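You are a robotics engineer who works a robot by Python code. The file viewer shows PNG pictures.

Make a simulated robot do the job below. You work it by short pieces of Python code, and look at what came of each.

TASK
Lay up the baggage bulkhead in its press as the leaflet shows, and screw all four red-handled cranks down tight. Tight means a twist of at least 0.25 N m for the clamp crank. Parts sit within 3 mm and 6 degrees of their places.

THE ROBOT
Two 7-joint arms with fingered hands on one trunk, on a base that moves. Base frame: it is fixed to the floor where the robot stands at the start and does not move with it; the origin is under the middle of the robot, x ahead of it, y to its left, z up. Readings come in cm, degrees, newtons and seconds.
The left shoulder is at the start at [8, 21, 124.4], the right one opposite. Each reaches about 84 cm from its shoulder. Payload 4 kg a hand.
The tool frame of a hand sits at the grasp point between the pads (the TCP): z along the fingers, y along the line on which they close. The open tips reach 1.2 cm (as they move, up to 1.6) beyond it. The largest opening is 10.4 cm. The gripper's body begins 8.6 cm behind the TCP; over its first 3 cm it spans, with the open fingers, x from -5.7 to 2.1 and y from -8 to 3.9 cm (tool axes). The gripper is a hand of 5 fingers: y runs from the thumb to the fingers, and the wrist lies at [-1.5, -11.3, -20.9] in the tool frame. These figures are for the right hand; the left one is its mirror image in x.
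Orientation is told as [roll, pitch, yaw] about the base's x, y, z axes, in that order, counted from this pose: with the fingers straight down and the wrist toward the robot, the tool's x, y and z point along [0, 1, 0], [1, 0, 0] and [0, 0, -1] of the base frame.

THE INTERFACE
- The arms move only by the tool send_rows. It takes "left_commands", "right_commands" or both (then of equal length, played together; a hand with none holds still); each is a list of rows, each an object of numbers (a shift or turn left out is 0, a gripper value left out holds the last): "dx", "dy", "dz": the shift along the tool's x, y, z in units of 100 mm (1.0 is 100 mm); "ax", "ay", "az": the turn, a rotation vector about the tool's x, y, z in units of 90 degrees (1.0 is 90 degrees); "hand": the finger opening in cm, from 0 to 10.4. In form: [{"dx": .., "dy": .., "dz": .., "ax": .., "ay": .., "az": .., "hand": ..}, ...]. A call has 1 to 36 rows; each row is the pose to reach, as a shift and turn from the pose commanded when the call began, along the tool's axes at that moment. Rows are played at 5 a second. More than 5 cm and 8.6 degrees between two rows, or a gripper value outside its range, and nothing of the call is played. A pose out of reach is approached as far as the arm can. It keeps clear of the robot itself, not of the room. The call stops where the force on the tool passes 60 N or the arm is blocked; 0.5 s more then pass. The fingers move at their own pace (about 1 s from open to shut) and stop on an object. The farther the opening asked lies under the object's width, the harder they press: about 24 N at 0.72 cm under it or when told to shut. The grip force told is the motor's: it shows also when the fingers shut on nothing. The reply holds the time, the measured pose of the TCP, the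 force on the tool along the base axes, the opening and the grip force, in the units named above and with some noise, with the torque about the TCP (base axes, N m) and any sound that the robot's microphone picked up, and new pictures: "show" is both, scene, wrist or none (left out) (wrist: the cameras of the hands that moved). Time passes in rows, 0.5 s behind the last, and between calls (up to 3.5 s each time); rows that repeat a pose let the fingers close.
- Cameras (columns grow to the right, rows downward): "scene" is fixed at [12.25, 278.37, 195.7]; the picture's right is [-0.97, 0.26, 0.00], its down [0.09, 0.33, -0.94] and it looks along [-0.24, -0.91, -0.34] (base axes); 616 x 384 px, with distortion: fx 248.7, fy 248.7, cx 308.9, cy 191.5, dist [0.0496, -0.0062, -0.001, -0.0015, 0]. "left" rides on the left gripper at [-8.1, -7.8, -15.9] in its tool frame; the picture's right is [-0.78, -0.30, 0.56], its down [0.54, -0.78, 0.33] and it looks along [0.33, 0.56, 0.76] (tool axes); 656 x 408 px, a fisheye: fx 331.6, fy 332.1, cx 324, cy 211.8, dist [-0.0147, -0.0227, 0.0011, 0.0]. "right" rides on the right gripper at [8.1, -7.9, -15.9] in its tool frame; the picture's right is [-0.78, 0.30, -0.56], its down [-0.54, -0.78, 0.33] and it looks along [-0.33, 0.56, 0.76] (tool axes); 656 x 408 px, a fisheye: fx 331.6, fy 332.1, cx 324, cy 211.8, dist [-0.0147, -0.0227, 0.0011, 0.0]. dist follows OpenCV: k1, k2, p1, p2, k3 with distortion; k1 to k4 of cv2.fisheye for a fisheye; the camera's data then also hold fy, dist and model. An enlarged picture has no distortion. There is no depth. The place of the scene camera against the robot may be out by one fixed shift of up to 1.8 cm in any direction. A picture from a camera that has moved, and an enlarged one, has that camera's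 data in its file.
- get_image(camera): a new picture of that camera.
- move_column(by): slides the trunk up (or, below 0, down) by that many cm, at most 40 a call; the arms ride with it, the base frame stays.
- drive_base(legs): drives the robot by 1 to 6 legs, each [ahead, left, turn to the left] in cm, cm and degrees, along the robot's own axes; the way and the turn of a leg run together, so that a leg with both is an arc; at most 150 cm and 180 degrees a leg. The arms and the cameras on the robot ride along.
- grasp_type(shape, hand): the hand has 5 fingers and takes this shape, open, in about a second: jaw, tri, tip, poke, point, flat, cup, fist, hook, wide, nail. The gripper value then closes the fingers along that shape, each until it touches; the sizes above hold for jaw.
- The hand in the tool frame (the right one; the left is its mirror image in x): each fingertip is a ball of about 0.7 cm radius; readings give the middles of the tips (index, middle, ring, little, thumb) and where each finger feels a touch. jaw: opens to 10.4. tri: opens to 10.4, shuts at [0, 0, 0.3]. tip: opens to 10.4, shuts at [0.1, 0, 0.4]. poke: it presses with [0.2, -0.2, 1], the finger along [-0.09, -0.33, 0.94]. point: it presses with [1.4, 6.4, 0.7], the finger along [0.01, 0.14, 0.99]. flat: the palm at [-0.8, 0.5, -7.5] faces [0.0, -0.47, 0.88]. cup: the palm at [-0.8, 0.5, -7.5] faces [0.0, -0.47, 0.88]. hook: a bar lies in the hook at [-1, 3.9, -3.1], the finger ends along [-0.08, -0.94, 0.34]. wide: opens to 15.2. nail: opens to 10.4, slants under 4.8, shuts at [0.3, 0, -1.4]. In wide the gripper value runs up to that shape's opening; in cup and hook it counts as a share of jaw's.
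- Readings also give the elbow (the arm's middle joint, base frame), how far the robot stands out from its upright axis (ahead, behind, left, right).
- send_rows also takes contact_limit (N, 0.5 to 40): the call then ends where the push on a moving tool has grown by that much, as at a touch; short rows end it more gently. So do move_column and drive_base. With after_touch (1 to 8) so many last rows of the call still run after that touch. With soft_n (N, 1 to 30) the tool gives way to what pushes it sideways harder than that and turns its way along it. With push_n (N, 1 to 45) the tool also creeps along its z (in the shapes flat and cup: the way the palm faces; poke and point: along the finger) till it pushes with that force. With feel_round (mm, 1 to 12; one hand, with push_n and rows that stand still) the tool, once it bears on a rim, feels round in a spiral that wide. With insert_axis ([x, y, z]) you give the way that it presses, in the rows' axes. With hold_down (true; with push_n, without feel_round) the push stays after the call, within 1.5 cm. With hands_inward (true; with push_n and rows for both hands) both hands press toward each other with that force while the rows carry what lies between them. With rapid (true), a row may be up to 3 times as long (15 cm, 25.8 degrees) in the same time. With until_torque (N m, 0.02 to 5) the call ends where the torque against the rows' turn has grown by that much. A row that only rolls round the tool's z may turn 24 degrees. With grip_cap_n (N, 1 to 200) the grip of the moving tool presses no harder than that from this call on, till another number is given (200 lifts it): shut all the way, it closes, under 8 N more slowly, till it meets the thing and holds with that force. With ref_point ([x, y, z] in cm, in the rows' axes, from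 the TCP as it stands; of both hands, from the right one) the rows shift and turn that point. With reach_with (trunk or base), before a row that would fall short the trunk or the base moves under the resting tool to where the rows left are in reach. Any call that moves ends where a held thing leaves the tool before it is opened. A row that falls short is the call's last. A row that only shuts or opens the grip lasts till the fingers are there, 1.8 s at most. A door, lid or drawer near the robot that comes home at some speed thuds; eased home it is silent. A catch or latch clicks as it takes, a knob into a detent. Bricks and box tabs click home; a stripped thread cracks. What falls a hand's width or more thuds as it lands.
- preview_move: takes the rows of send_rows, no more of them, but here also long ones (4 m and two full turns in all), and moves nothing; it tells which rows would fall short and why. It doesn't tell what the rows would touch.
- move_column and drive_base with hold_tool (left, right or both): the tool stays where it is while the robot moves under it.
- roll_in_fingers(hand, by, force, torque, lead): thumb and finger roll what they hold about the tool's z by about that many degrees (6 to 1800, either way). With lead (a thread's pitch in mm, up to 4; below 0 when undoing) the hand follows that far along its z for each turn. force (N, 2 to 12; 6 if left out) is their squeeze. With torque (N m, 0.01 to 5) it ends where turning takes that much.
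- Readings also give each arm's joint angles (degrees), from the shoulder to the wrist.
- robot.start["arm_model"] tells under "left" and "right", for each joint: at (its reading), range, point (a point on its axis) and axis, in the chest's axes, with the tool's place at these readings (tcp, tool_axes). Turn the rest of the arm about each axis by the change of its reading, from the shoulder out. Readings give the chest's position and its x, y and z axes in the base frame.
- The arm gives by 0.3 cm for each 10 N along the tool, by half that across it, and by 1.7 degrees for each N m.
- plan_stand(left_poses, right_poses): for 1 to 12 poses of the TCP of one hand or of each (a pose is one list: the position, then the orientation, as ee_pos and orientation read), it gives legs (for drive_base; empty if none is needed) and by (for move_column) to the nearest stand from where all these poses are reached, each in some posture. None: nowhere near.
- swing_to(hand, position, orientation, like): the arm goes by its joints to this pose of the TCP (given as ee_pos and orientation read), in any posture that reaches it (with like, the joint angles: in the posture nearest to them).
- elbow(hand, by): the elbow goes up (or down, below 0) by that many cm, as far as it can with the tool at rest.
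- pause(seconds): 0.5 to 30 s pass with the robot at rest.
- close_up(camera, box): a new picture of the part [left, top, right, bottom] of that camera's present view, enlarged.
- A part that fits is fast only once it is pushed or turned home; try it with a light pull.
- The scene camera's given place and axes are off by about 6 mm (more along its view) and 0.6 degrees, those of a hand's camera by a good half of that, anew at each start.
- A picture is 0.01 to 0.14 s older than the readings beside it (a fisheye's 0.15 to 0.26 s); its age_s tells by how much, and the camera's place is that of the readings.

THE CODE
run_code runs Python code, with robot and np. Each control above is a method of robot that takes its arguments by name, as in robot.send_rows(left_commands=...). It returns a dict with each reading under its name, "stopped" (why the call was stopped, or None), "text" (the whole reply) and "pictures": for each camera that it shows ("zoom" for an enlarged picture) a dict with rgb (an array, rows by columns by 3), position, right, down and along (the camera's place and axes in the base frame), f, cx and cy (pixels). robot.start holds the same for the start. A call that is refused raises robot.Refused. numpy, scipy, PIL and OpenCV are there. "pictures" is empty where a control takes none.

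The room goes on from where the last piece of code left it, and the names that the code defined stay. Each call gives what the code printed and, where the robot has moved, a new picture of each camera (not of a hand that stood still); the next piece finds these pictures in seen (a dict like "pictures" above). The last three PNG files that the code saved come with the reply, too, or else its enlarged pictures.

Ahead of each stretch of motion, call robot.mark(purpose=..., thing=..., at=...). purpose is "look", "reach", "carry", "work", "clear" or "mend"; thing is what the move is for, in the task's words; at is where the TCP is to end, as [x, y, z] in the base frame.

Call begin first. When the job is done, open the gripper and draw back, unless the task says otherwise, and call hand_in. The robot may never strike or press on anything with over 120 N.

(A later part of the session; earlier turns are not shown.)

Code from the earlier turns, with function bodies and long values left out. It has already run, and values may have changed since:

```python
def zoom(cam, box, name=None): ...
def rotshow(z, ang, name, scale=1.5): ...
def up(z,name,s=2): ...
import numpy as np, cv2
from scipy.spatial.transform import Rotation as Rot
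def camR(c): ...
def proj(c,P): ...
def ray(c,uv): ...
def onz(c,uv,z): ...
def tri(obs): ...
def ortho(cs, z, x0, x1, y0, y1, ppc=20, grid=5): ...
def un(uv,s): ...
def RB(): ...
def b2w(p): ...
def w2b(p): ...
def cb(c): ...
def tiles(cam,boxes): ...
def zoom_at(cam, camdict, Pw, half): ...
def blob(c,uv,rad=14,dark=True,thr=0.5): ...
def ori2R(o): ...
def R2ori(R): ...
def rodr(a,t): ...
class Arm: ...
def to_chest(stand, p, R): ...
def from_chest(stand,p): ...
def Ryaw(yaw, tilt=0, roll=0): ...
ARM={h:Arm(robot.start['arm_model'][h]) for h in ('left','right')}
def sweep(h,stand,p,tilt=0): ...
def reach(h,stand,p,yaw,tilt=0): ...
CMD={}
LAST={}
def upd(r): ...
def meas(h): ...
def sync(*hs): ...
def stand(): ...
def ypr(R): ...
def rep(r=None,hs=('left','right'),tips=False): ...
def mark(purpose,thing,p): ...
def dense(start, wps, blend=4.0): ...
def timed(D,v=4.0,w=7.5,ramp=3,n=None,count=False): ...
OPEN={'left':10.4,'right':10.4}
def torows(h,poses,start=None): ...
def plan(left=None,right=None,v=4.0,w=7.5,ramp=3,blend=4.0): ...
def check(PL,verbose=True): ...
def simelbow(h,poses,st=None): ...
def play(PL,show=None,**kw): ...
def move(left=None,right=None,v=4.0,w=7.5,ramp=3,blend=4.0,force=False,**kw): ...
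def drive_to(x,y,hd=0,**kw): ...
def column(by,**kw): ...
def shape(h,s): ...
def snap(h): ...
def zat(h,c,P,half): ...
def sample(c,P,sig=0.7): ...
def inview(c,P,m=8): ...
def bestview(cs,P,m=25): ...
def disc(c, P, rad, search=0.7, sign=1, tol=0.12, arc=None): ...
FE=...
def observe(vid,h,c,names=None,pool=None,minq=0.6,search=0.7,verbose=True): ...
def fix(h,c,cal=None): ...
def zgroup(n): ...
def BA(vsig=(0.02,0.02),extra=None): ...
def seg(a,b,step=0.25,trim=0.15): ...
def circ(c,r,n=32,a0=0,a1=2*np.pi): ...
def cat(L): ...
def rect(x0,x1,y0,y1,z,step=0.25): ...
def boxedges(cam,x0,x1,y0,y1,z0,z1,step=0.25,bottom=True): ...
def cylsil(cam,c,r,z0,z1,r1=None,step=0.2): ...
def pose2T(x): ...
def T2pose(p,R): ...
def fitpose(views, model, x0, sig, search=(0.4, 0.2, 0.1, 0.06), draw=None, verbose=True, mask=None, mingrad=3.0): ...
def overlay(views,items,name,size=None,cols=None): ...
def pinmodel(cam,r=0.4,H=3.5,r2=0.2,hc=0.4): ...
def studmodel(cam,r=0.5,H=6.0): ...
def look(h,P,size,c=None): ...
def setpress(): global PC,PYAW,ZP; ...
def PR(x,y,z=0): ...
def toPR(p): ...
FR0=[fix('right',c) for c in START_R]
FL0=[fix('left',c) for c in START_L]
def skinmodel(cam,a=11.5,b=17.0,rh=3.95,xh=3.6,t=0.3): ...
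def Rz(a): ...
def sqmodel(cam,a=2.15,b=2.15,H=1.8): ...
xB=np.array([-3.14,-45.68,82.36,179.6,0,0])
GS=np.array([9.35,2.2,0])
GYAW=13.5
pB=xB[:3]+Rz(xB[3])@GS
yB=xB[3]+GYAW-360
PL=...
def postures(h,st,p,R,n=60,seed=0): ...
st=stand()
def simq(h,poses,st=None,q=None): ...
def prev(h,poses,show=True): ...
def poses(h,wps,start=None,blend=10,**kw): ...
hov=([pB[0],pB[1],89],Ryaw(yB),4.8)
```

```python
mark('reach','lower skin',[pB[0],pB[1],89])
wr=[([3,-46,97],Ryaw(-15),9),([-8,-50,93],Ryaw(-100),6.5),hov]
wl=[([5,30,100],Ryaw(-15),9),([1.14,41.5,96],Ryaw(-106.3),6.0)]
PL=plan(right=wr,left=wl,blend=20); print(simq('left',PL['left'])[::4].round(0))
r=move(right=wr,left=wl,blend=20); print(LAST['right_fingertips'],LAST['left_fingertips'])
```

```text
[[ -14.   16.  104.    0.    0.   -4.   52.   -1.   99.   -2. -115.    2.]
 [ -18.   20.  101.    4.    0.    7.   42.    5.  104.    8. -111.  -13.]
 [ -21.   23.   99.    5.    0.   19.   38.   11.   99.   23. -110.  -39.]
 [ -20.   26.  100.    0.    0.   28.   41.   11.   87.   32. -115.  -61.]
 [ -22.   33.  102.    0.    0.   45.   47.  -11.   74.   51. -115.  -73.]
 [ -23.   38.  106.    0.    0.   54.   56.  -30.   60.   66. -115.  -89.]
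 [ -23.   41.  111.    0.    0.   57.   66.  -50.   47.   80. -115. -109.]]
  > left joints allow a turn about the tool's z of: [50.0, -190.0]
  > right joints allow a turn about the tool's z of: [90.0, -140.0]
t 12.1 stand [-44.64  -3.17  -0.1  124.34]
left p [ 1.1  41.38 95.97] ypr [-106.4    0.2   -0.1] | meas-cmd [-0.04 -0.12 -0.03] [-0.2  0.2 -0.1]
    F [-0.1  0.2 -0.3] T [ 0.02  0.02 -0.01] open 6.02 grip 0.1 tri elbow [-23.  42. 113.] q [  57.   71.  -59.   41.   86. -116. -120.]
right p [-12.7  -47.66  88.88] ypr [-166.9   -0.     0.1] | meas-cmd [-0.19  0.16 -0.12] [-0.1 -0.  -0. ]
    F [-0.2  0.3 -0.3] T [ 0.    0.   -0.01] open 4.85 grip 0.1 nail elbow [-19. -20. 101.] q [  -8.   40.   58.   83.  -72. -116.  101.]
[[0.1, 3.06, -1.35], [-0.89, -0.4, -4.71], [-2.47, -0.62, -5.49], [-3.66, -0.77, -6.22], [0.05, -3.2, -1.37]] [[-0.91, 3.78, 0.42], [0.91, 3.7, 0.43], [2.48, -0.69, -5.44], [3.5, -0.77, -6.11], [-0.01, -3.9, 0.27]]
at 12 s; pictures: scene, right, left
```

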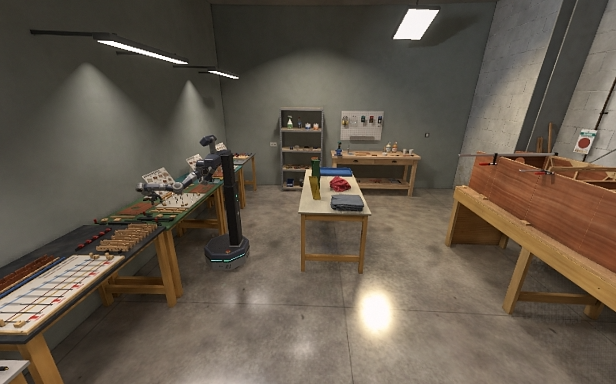

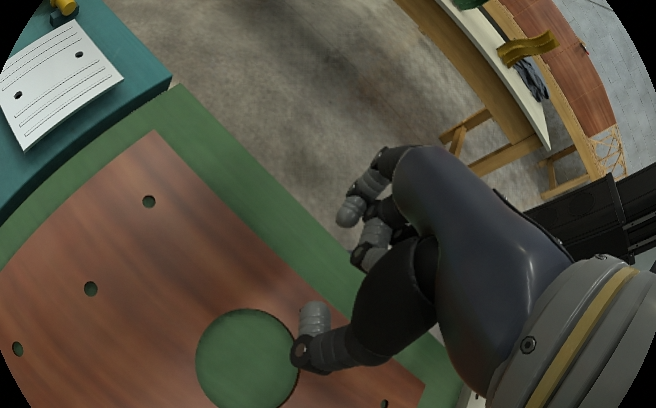

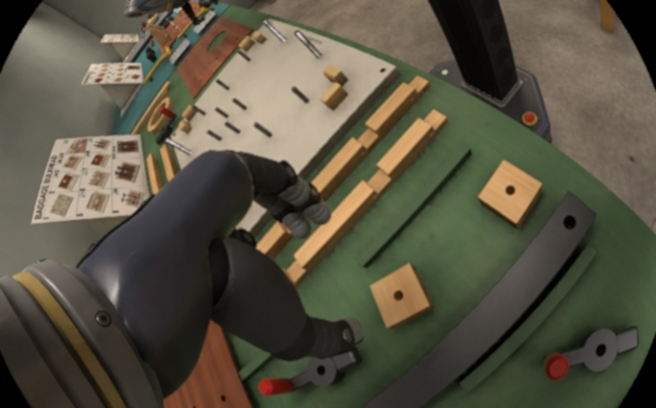

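```python
V2={h:snap(h) for h in ('left','right')}
MOUNTS={'left':[],'right':[]}
def addmount(h,c):
    p,R=meas(h); m=np.diag([1,1,1]) if h=='right' else np.diag([-1,1,1]); M=camR(c)@R@m
    if h=='left': M=M*np.array([[-1],[1],[1]])
    MOUNTS[h].append((m@R.T@(c['position']-p),M))
for h in V2: addmount(h,V2[h]); print(MOUNTS[h][-1][0].round(2),MOUNTS[h][-1][1].round(4).tolist())
FE['B_NL']=(np.array([-10.34,-32.86,82.36]),.47)
observe('L2','left',V2['left']); observe('R2','right',V2['right'])
D=BA(vsig=(0.04,0.06)); setpress()
z=zoom('right',[270,150,420,400]); up(z,'a.png',1.5)
z=zoom('left',[120,0,220,70]); up(z,'b.png',1.5)
```

```text
[  8.27  -7.67 -15.82] [[-0.7771, 0.2947, -0.556], [-0.534, -0.7765, 0.3348], [-0.3331, 0.5571, 0.7608]]
[  8.19  -7.84 -15.89] [[-0.7768, 0.2969, -0.5555], [-0.5354, -0.7758, 0.334], [-0.3318, 0.5568, 0.7615]]
L2 8 sNL [-0.06 -0.58] r0.41 q1.00; sFR [ 0.12 -0.81] r0.42 q0.81; S1 [-0.11 -0.58] r0.47 q1.00; S2 [-0.16 -0.52] r0.46 q1.00; K1 [-0.15 -0.66] r0.52 q1.00; K2 [-0.2  -0.47] r0.53 q1.00; K4 [ 0.16 -0.88] r0.52 q0.92; B1n [-0.09 -0.59] r0.59 q0.92
R2 3 B_FR [-0.18 -0.28] r0.50 q1.00; B_MR [-0.26 -0.26] r0.50 q1.00; B_NR [-0.32 -0.29] r0.50 q1.00
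L [-0.106  0.167  0.178  0.077  0.097 -0.202] [0.04 0.04 0.05 0.12 0.09 0.16]
R [-0.069  0.104 -0.031  0.027  0.203  0.044] [0.06 0.05 0.06 0.13 0.09 0.16]
{'L0': (0.006, [-0.0, -0.01, 0.02, 0.03, -0.01, 0.02]), 'R0': (0.007, [0.01, -0.01, -0.04, -0.04, -0.0, 0.04]), 'L1': (0.004, [-0.01, 0.01, -0.02, -0.01, 0.03, 0.02]), 'R1': (0.005, [-0.01, 0.01, 0.04, 0.07, 0.0, -0.05]), 'L2': (0.004, [0.0, 0.0, 0.0, -0.02, -0.02, -0.05]), 'R2': (0.001, [-0.0, -0.0, 0.0, -0.02, 0.01, 0.01])}
{'A_FL': 83.76, 'A_FR': 82.71, 'A_ML': 83.71, 'A_MR': 82.78, 'A_NL': 83.81, 'A_NR': 82.73, 'bar': 84.54, 'blk': 84.02, 'crank': 84.13, 'plate': 83.93, 'skinB': 82.48}
press [-0.12  -0.388] -0.186 83.931
at 12 s; pictures: a.png, b.png
```

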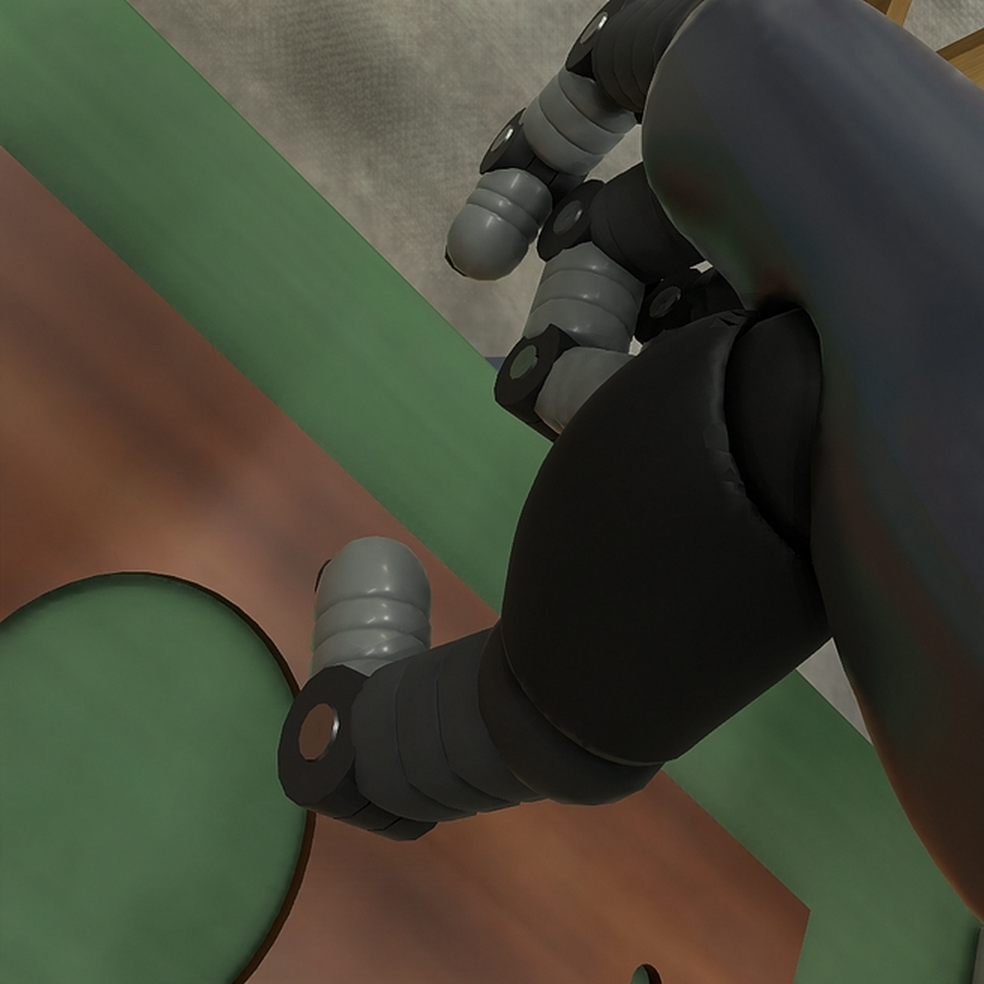

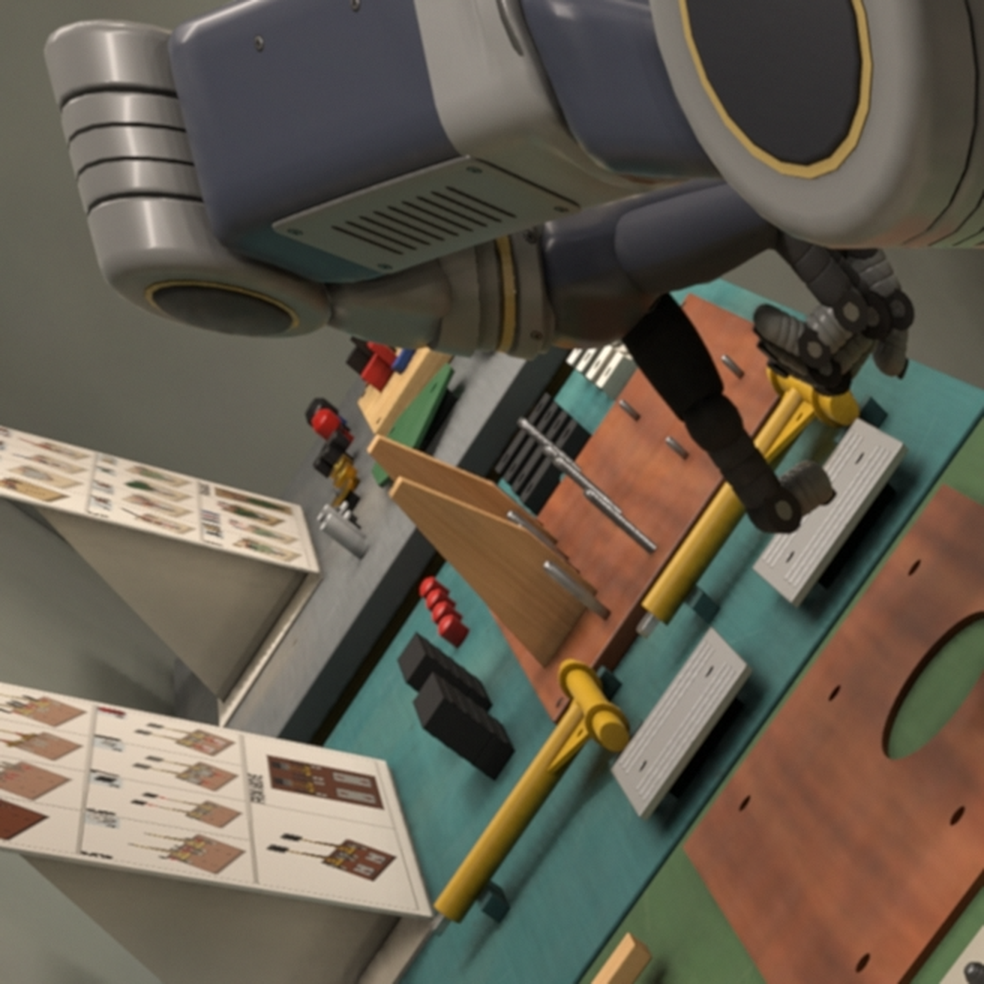

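```python
pr,Rr=meas('right'); tp=[pr+Rr@np.array(t) for t in LAST['right_fingertips']]
zt=zat('left',V2['left'],(tp[0]+tp[4])/2,16)
zi=zat('right',V2['right'],tp[0],28); zth=zat('right',V2['right'],tp[4],34)
def ball(cam,r=0.7):
    d=cam/np.linalg.norm(cam); u=np.cross(d,[0,0,1]); u/=np.linalg.norm(u); v=np.cross(d,u); th=np.linspace(0,2*np.pi,24,endpoint=False)[:,None]
    return r*(u*np.cos(th)+v*np.sin(th)), -u*np.sin(th)+v*np.cos(th)
overlay([fix('left',zt),fix('right',zi),fix('right',zth)],[(ball,[*tp[0],0,0,0]),(ball,[*tp[4],0,0,0])],'a.png')
vs=[fix('right',cb(zoom('right',b))) for b in ([130,260,330,408],[20,100,280,330])]
xB=fitpose(vs,skinmodel,[-3.28,-45.83,82.46,179.6,0,0,11.5,17,4.0,3.6],[.5,.5,0.02,2,0,0,0,0,0,0],search=(0.3,0.12,0.06),draw='b.png')
```

```text
fit [-3.33, -45.71, 82.5, 179.68, 0.0, 0.0, 11.5, 17.0, 4.0, 3.6] inliers [(67, 73), (127, 127)]
at 12 s; pictures: a.png, b.png
```

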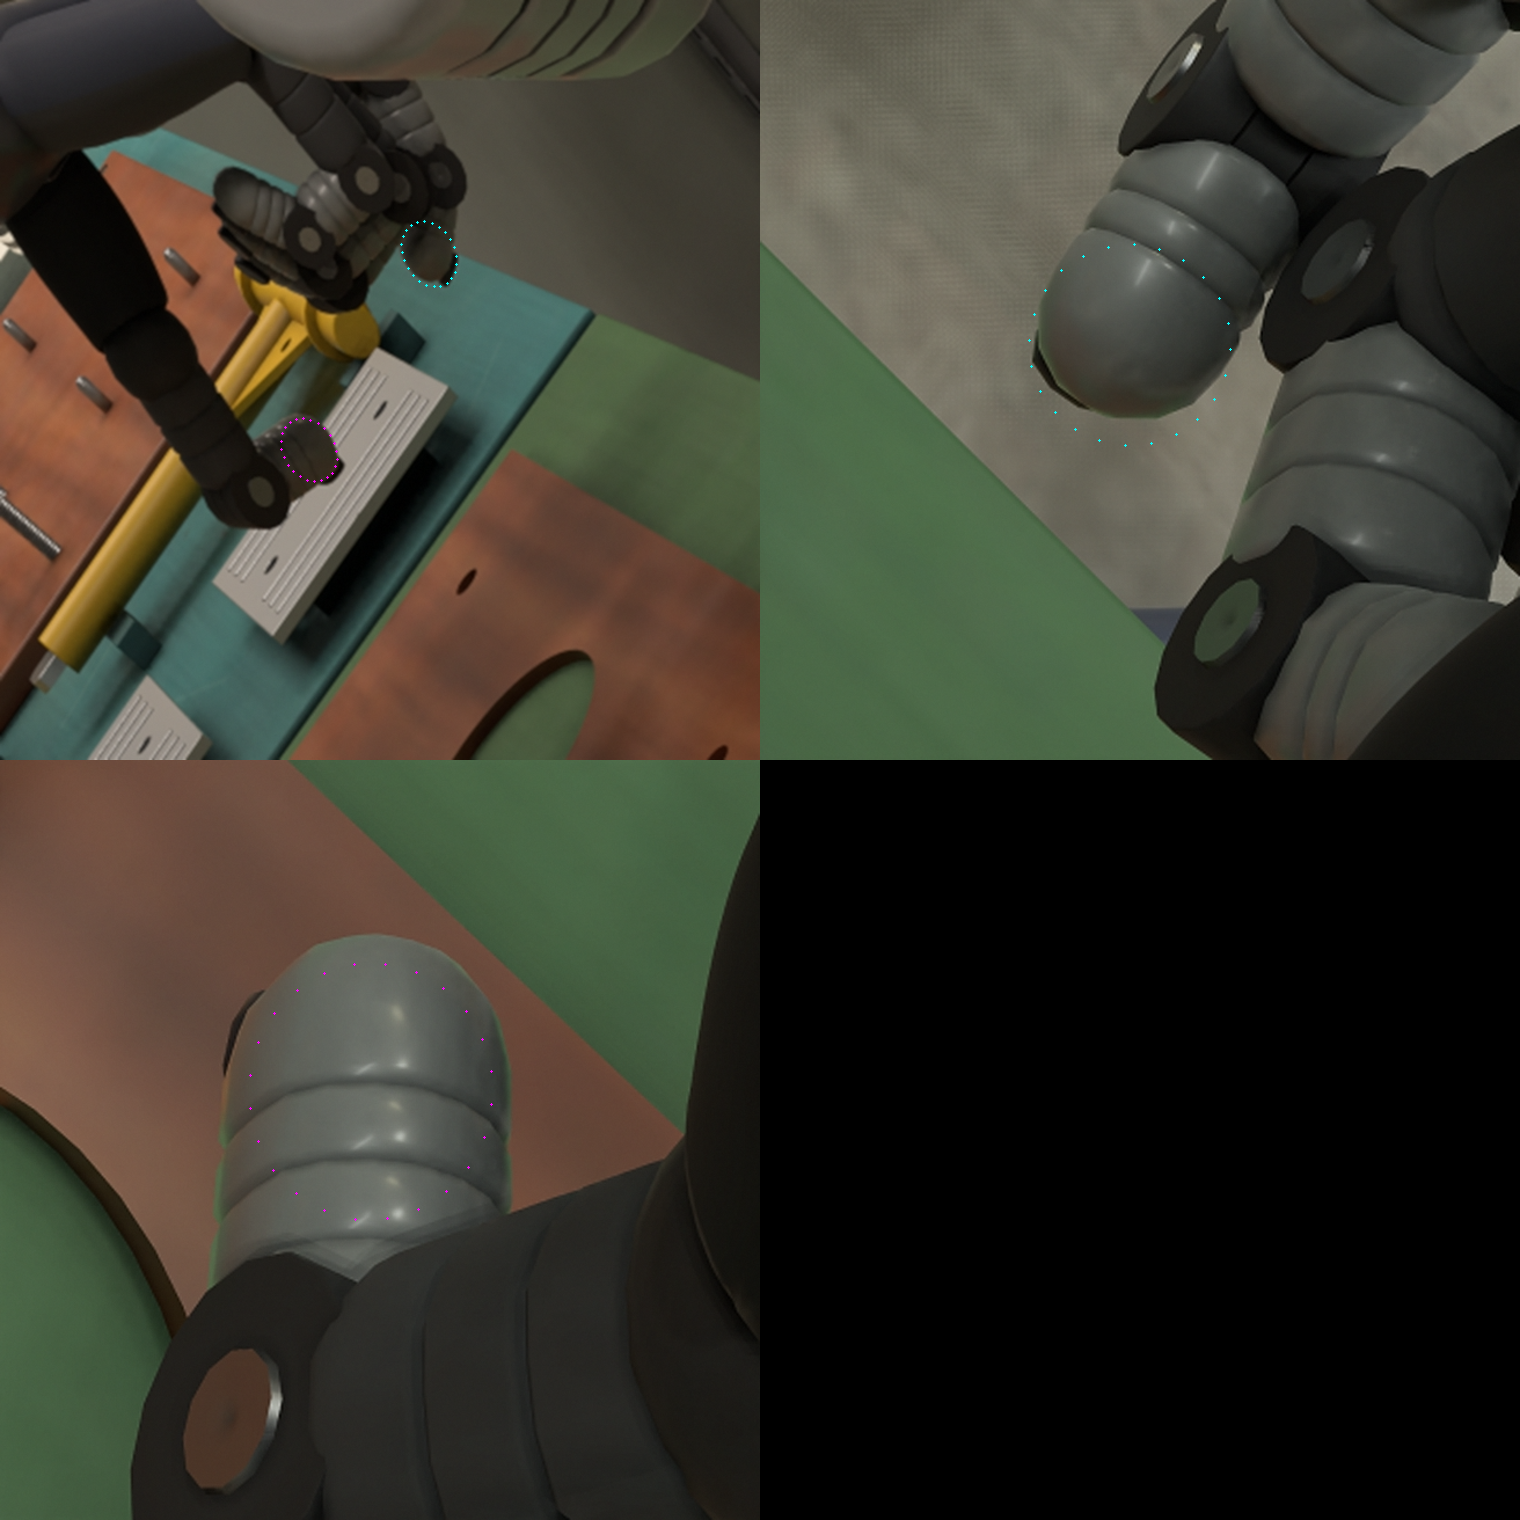

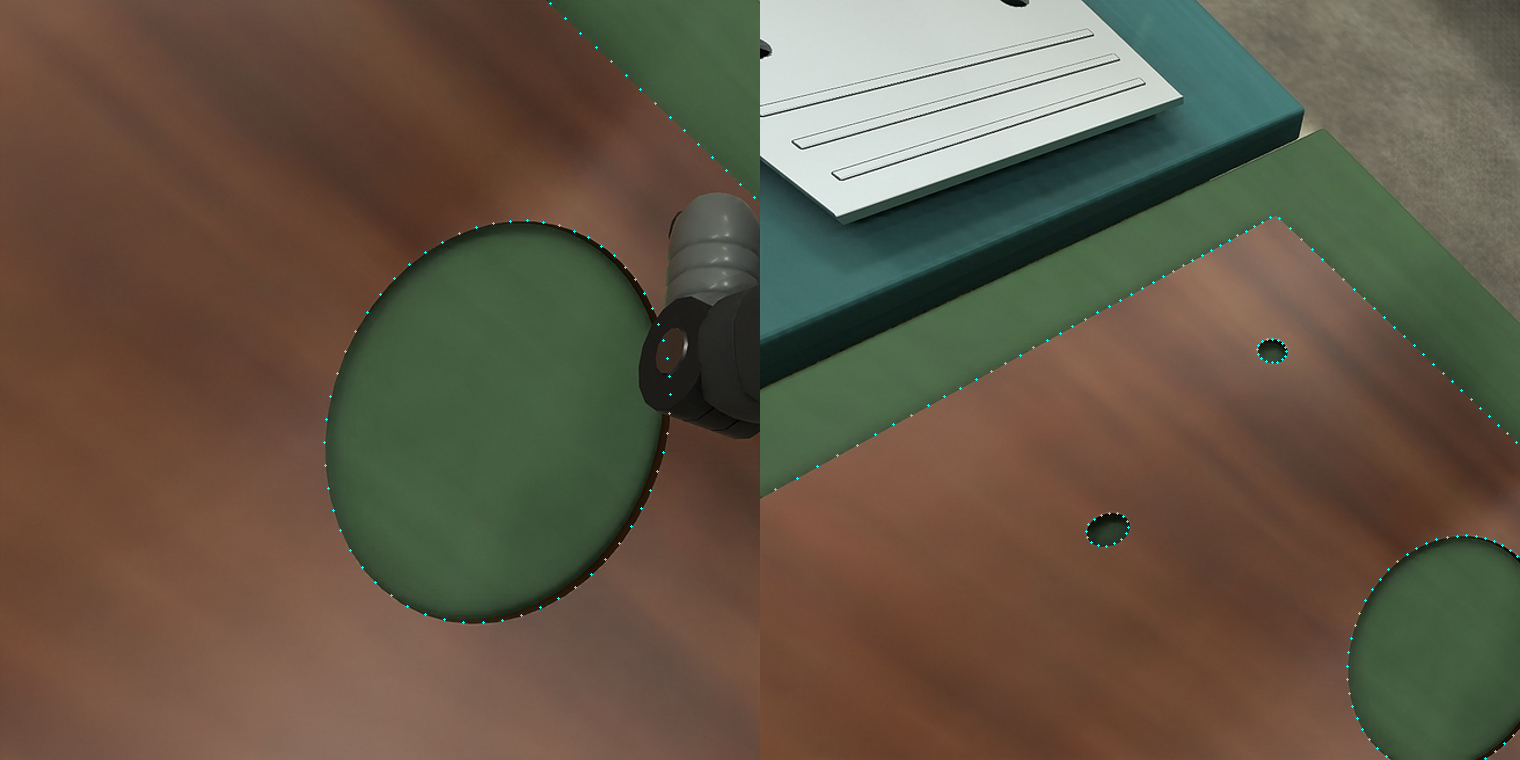

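```python
lib7=r'''
MP=np.array([8.14,-7.85,-15.88]); _U,_s,_V=np.linalg.svd(np.array([[-0.7763,0.2955,-0.5568],[-0.5345,-0.7768,0.3331],[-0.3341,0.5562,0.7609]])); MR=_U@_V
def mount(h):
    if h=='right': return MP,MR
    m=np.diag([-1,1,1]); return m@MP,(MR@m)*np.array([[-1],[1],[1]])
def toolcam(h,c=None):
    c=c or snap(h); c=c.get('raw',c); mp,mr=mount(h); U,_,V=np.linalg.svd(camR(c).T@mr); R=U@V
    return np.array(c['position'])-R@mp,R
def resync(h,c=None):
    p,R=toolcam(h,c); 
    if h in CMD: print(h,'cam-cmd',(p-CMD[h][0]).round(2),np.degrees(Rot.from_matrix(R@CMD[h][1].T).as_rotvec()).round(2),'cam-meas',(p-meas(h)[0]).round(2))
    CMD[h]=(p,R); return p,R
def still(h,n=1,hand=None,**kw):
    rows=[{'dz':0.0} for i in range(n)]
    if hand is not None: rows[0]['hand']=float(hand); OPEN[h]=hand
    r=upd(robot.send_rows(**{h+'_commands':rows},**kw)); rep(r,(h,),True); return r
'''
open('lib.py','a').write(lib7); exec(lib7)
resync('right',V2['right']); resync('left',V2['left'])
GYAW=14.3; yB=xB[3]+GYAW-360; Rg=Ryaw(yB)
pB=xB[:3]+Rz(xB[3]+GYAW)@np.array([9.58,0,0])-Rg@np.array([0.07,-0.07,0]); print(pB,yB)
ZT=82.17
mark('reach','lower skin',[pB[0],pB[1],ZT-0.55])
r=move(right=[([pB[0],pB[1],85],Rg),([pB[0],pB[1],ZT+0.15],Rg)],v=2.5,blend=2)
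c=snap('right'); resync('right',c)
z=look('right',[pB[0],pB[1],ZT+0.5],6,c); x=fitpose([z],skinmodel,xB,[.3,.3,0,.3,0,0,0,0,0,0],search=(0.2,0.08),draw='a.png')
```

```text
right cam-cmd [-0.19  0.07 -0.13] [-0.19 -0.05  0.1 ] cam-meas [ 0.   -0.09 -0.01]
left cam-cmd [-0.24 -0.27 -0.09] [-0.21  0.25 -0.09] cam-meas [-0.2  -0.14 -0.06]
[-12.71530767 -47.97714194  82.49930671] -166.0175844851552
  > right joints allow a turn about the tool's z of: [90.0, -70.0]
t 13.4 stand [-44.64  -3.17  -0.1  124.41]
right p [-12.61 -47.82  82.41] ypr [-166.3    0.1   -0.2] | meas-cmd [0.1  0.16 0.09] [ 0.2  0.1 -0.3]
    F [-0.8 -0.1  0.2] T [0.02 0.01 0.04] open 4.85 grip 0.1 nail elbow [-18. -19. 102.] q [ -12.   42.   74.   76.  -76. -102.  106.]
right cam-cmd [-0.12  0.01  0.1 ] [ 0.19  0.14 -0.44] cam-meas [-0.22 -0.15  0.01]
fit [-3.26, -45.78, 82.5, 179.72, 0.0, 0.0, 11.5, 17.0, 4.0, 3.6] inliers [(4, 60)]
at 13 s; pictures: scene, right, a.png
```

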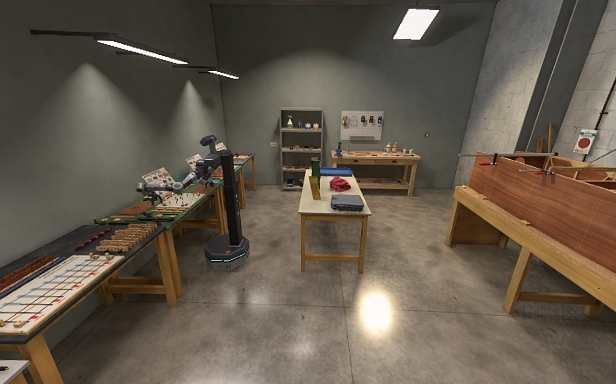

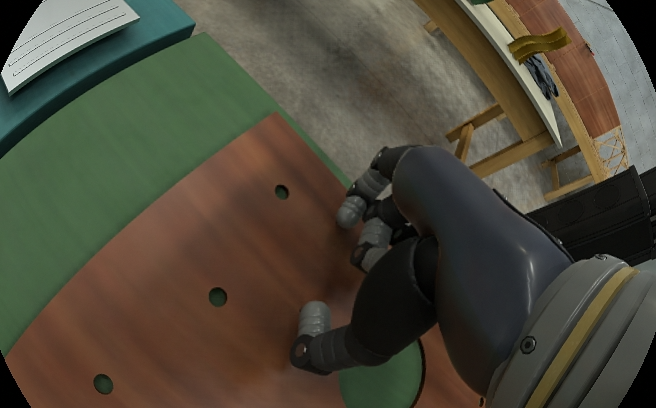

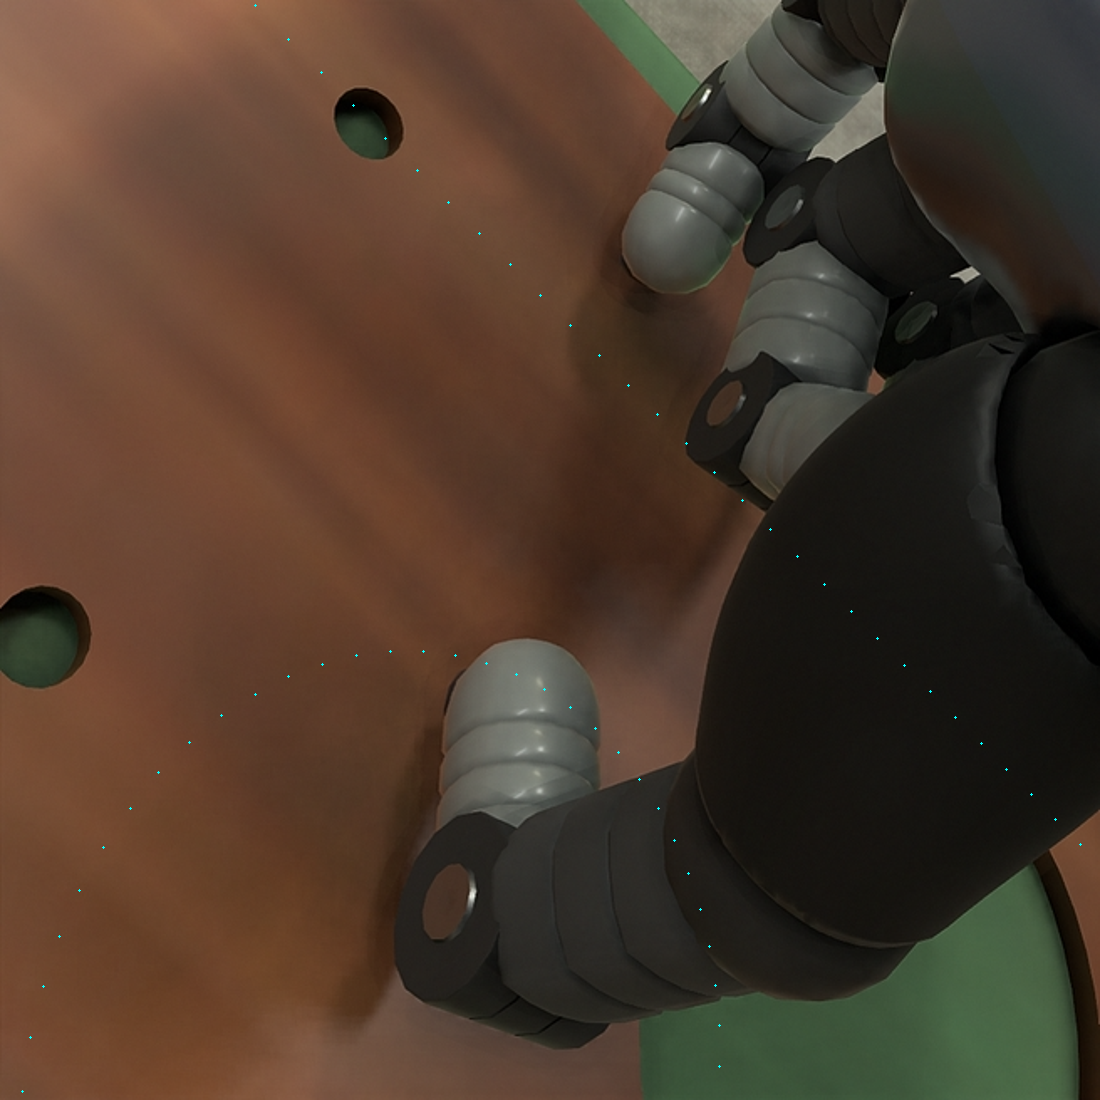

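```python
print(r['text'])
cR=fix('right',c); cL=snap('left')
ortho([cR],82.5,-24,12,-66,-18,ppc=22).save('a.png')
z=zoom('left',[150,0,290,130]); up(z,'b.png',1.6)
z=zoom('scene',[165,175,215,205]); up(z,'c.png')
```

```text
time: 13.4
left_ee_pos: [95.66, 18.12, 95.96]
left_orientation: [-0.1, -0.3, -123.6]
left_force: [-0.5, -0.2, -0.1]
left_wrist_torque: [0.01, 0.01, -0.01]
left_opening: 6.02
left_gripper_force: 0.1
left_shape: tri
left_fingertips: [[-0.91, 3.78, 0.42], [0.91, 3.7, 0.43], [2.48, -0.69, -5.44], [3.5, -0.77, -6.11], [-0.01, -3.9, 0.27]]
left_joint angles: [57.0, 70.9, -58.9, 41.0, 85.7, -115.9, -120.2]
left_elbow: [73.02, 25.65, 113.64]
right_ee_pos: [56.18, -63.05, 82.41]
right_orientation: [-0.2, -0.1, 176.5]
right_force: [-0.8, 0.1, 0.2]
right_wrist_torque: [0.02, 0.0, 0.04]
right_opening: 4.85
right_gripper_force: 0.1
right_shape: nail
right_fingertips: [[0.1, 3.06, -1.35], [-0.89, -0.4, -4.71], [-2.47, -0.62, -5.49], [-3.74, -0.76, -6.12], [0.05, -3.2, -1.37]]
right_joint angles: [-12.3, 42.5, 73.7, 75.5, -75.6, -102.1, 106.3]
right_elbow: [59.77, -33.5, 102.08]
right joints allow a turn about the tool's z of: [90.0, -70.0]
trunk travel left (down, up): [-61.9, 22.1]
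robot x, y, heading: [38.79, -10.93, -17.3]
stands out: [55.2, 27.0, 60.9, 47.8]
chest position: [38.94, -11.17, 124.41]
chest axes: [[0.9542, -0.2993, -0.0026], [0.2993, 0.9542, -0.0008], [0.0027, 0.0, 1.0]]
at 13 s; pictures: a.png, b.png, c.png
```

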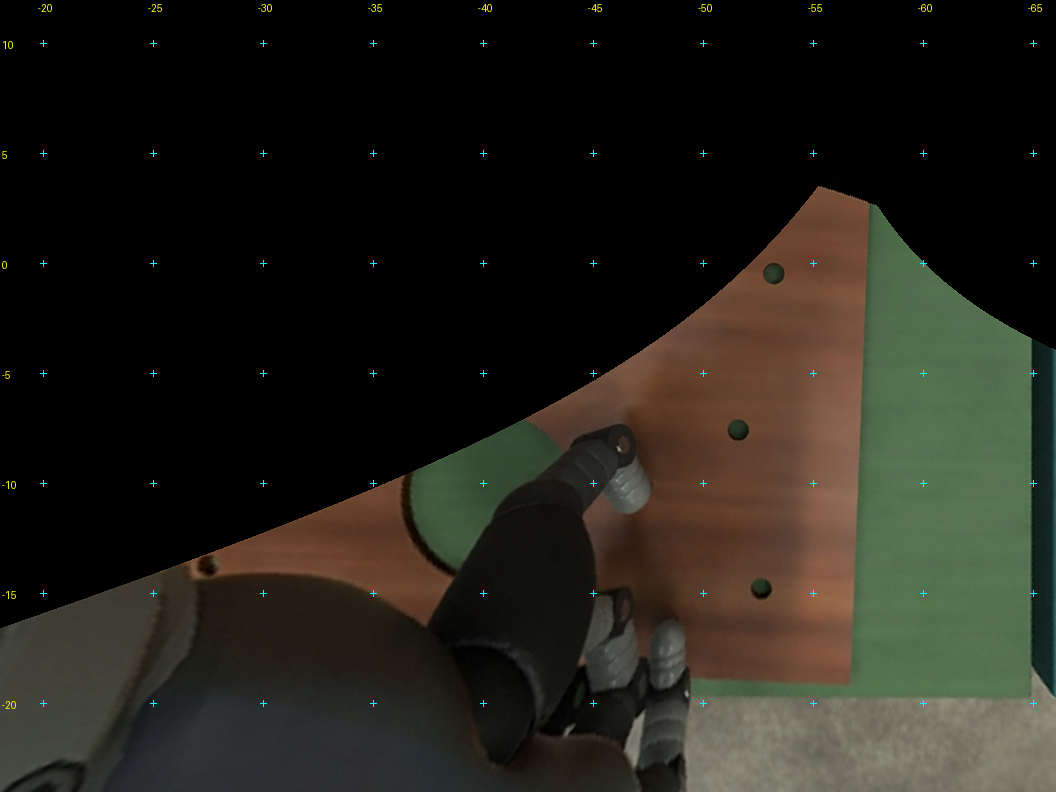

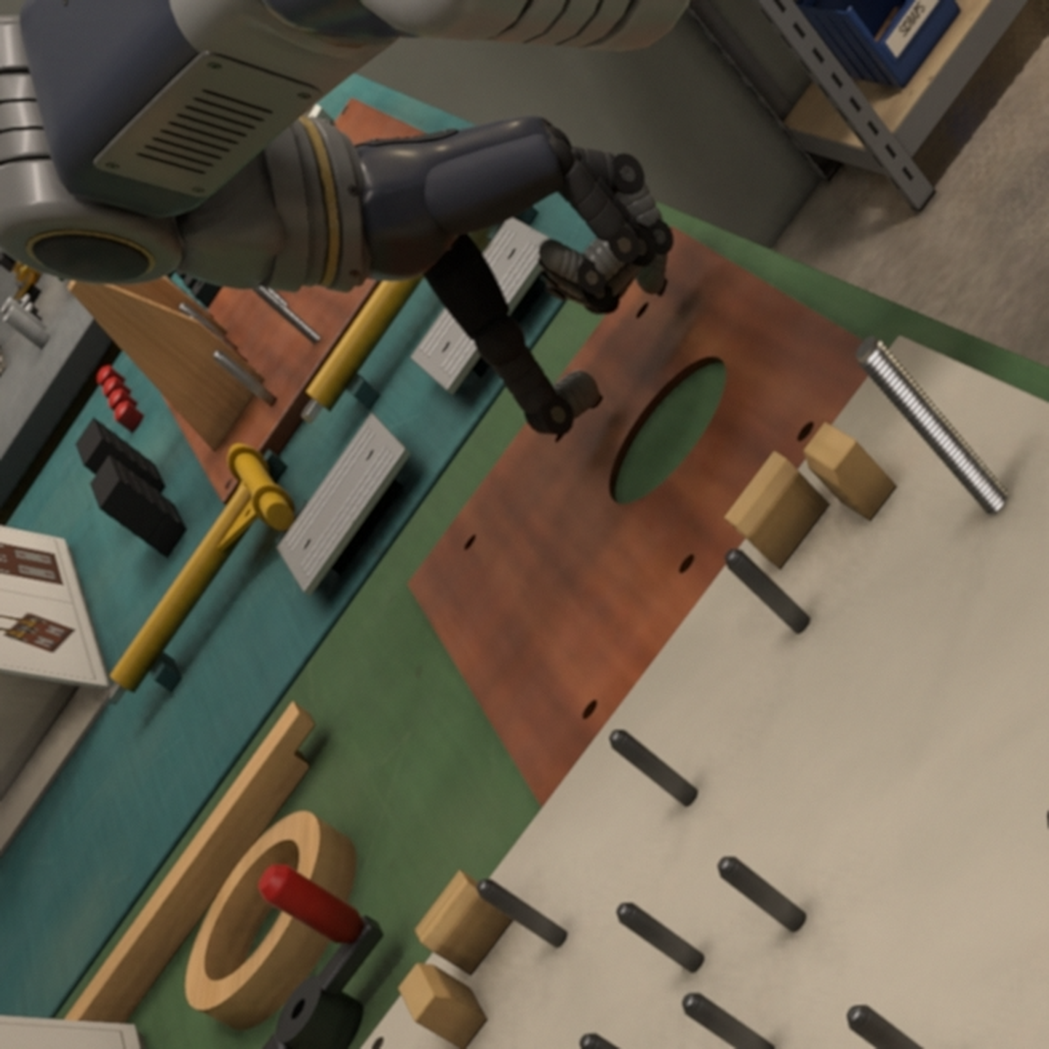

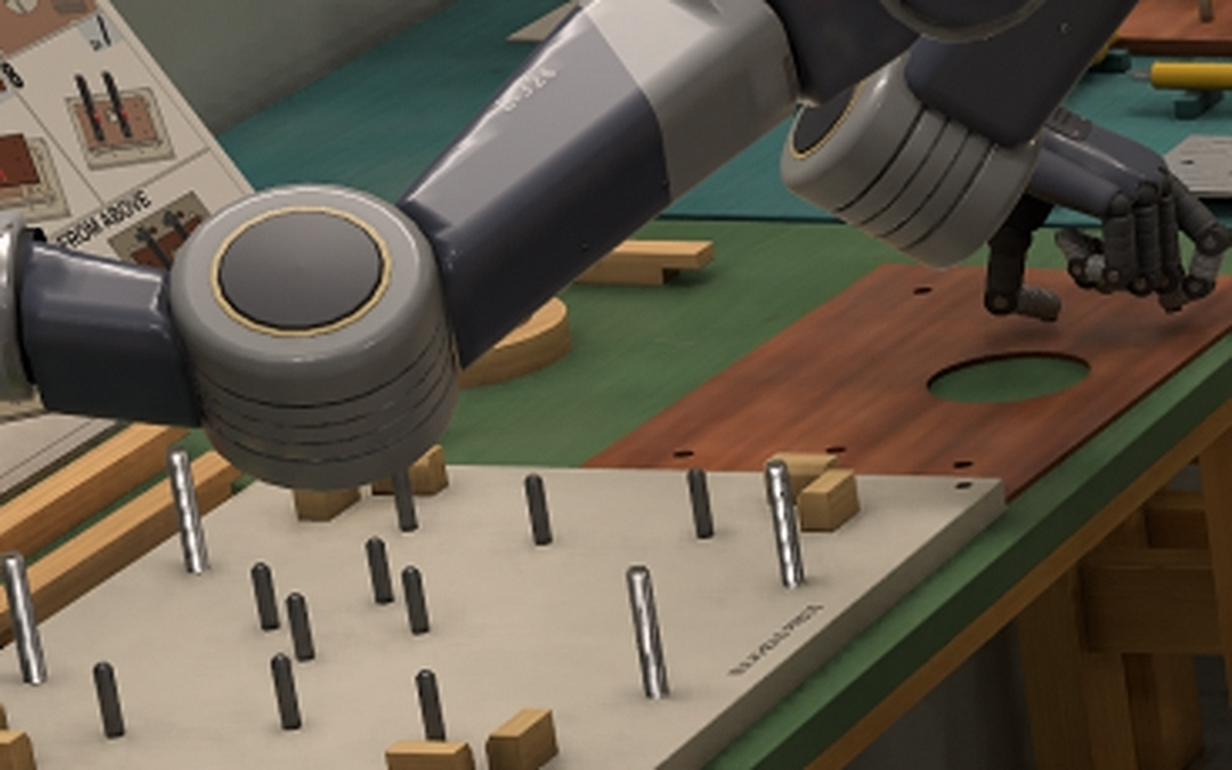

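```python
vs=[fix('right',cb(zoom('right',b))) for b in ([60,250,260,408],[160,90,340,330],[320,310,450,408])]
xB=fitpose(vs,skinmodel,[-7.15,-40.15,82.5,177.7,0,0,11.5,17,4.0,3.6],[.5,.5,0.1,2,0,0,0,0,0,0],search=(0.4,0.2,0.1,0.05),draw='a.png')
def gripB():
    global yB,Rg,pB
    yB=xB[3]+GYAW-360; Rg=Ryaw(yB); pB=xB[:3]+Rz(xB[3]+GYAW)@np.array([9.58,0,0])-Rg@np.array([0.07,-0.07,0]); print(pB,yB)
gripB(); p0=CMD['right'][0]
mark('mend','lower skin',[pB[0],pB[1],82.4])
r=move(right=[(p0+[-0.5,0.8,1.0],Rg),([pB[0],pB[1],83.4],Rg),([pB[0],pB[1],82.4],Rg)],v=2.5,blend=1.5,ramp=2)
c=snap('right'); resync('right',c)
vs=[fix('right',cb(zoom('right',b))) for b in ([130,240,400,408],[20,60,330,330])]
xB=fitpose(vs,skinmodel,xB,[.3,.3,0.05,.3,0,0,0,0,0,0],search=(0.2,0.08,0.05),draw='b.png'); gripB(); print(CMD['right'][0])
```

```text
fit [-7.12, -40.11, 82.32, 177.61, 0.0, 0.0, 11.5, 17.0, 4.0, 3.6] inliers [(53, 53), (77, 88), (28, 58)]
[-16.57890452 -42.03018017  82.32347044] -168.08693951998043
  > right joints allow a turn about the tool's z of: [110.0, -360.0]
t 14.9 stand [-44.64  -3.17  -0.1  124.37]
right p [-16.55 -42.1   82.37] ypr [-167.8    0.1    0. ] | meas-cmd [ 0.03 -0.07 -0.03] [-0.   0.1  0.3]
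    F [-1.   0.5 -0.7] T [ 0.02 -0.   -0.03] open 4.85 grip 0.1 nail elbow [-20. -12. 103.] q [-32.  45.  93.  90. -81. -98. 106.]
right cam-cmd [-0.01 -0.11  0.11] [0.07 0.02 0.41] cam-meas [-0.04 -0.04  0.14]
fit [-7.0, -40.14, 82.49, 177.7, 0.0, 0.0, 11.5, 17.0, 4.0, 3.6] inliers [(62, 82), (111, 115)]
[-16.45858372 -42.07751653  82.49287882] -167.99913741867724
[-16.59069071 -42.14109452  82.51225701]
at 15 s; pictures: scene, right, a.png, b.png
```

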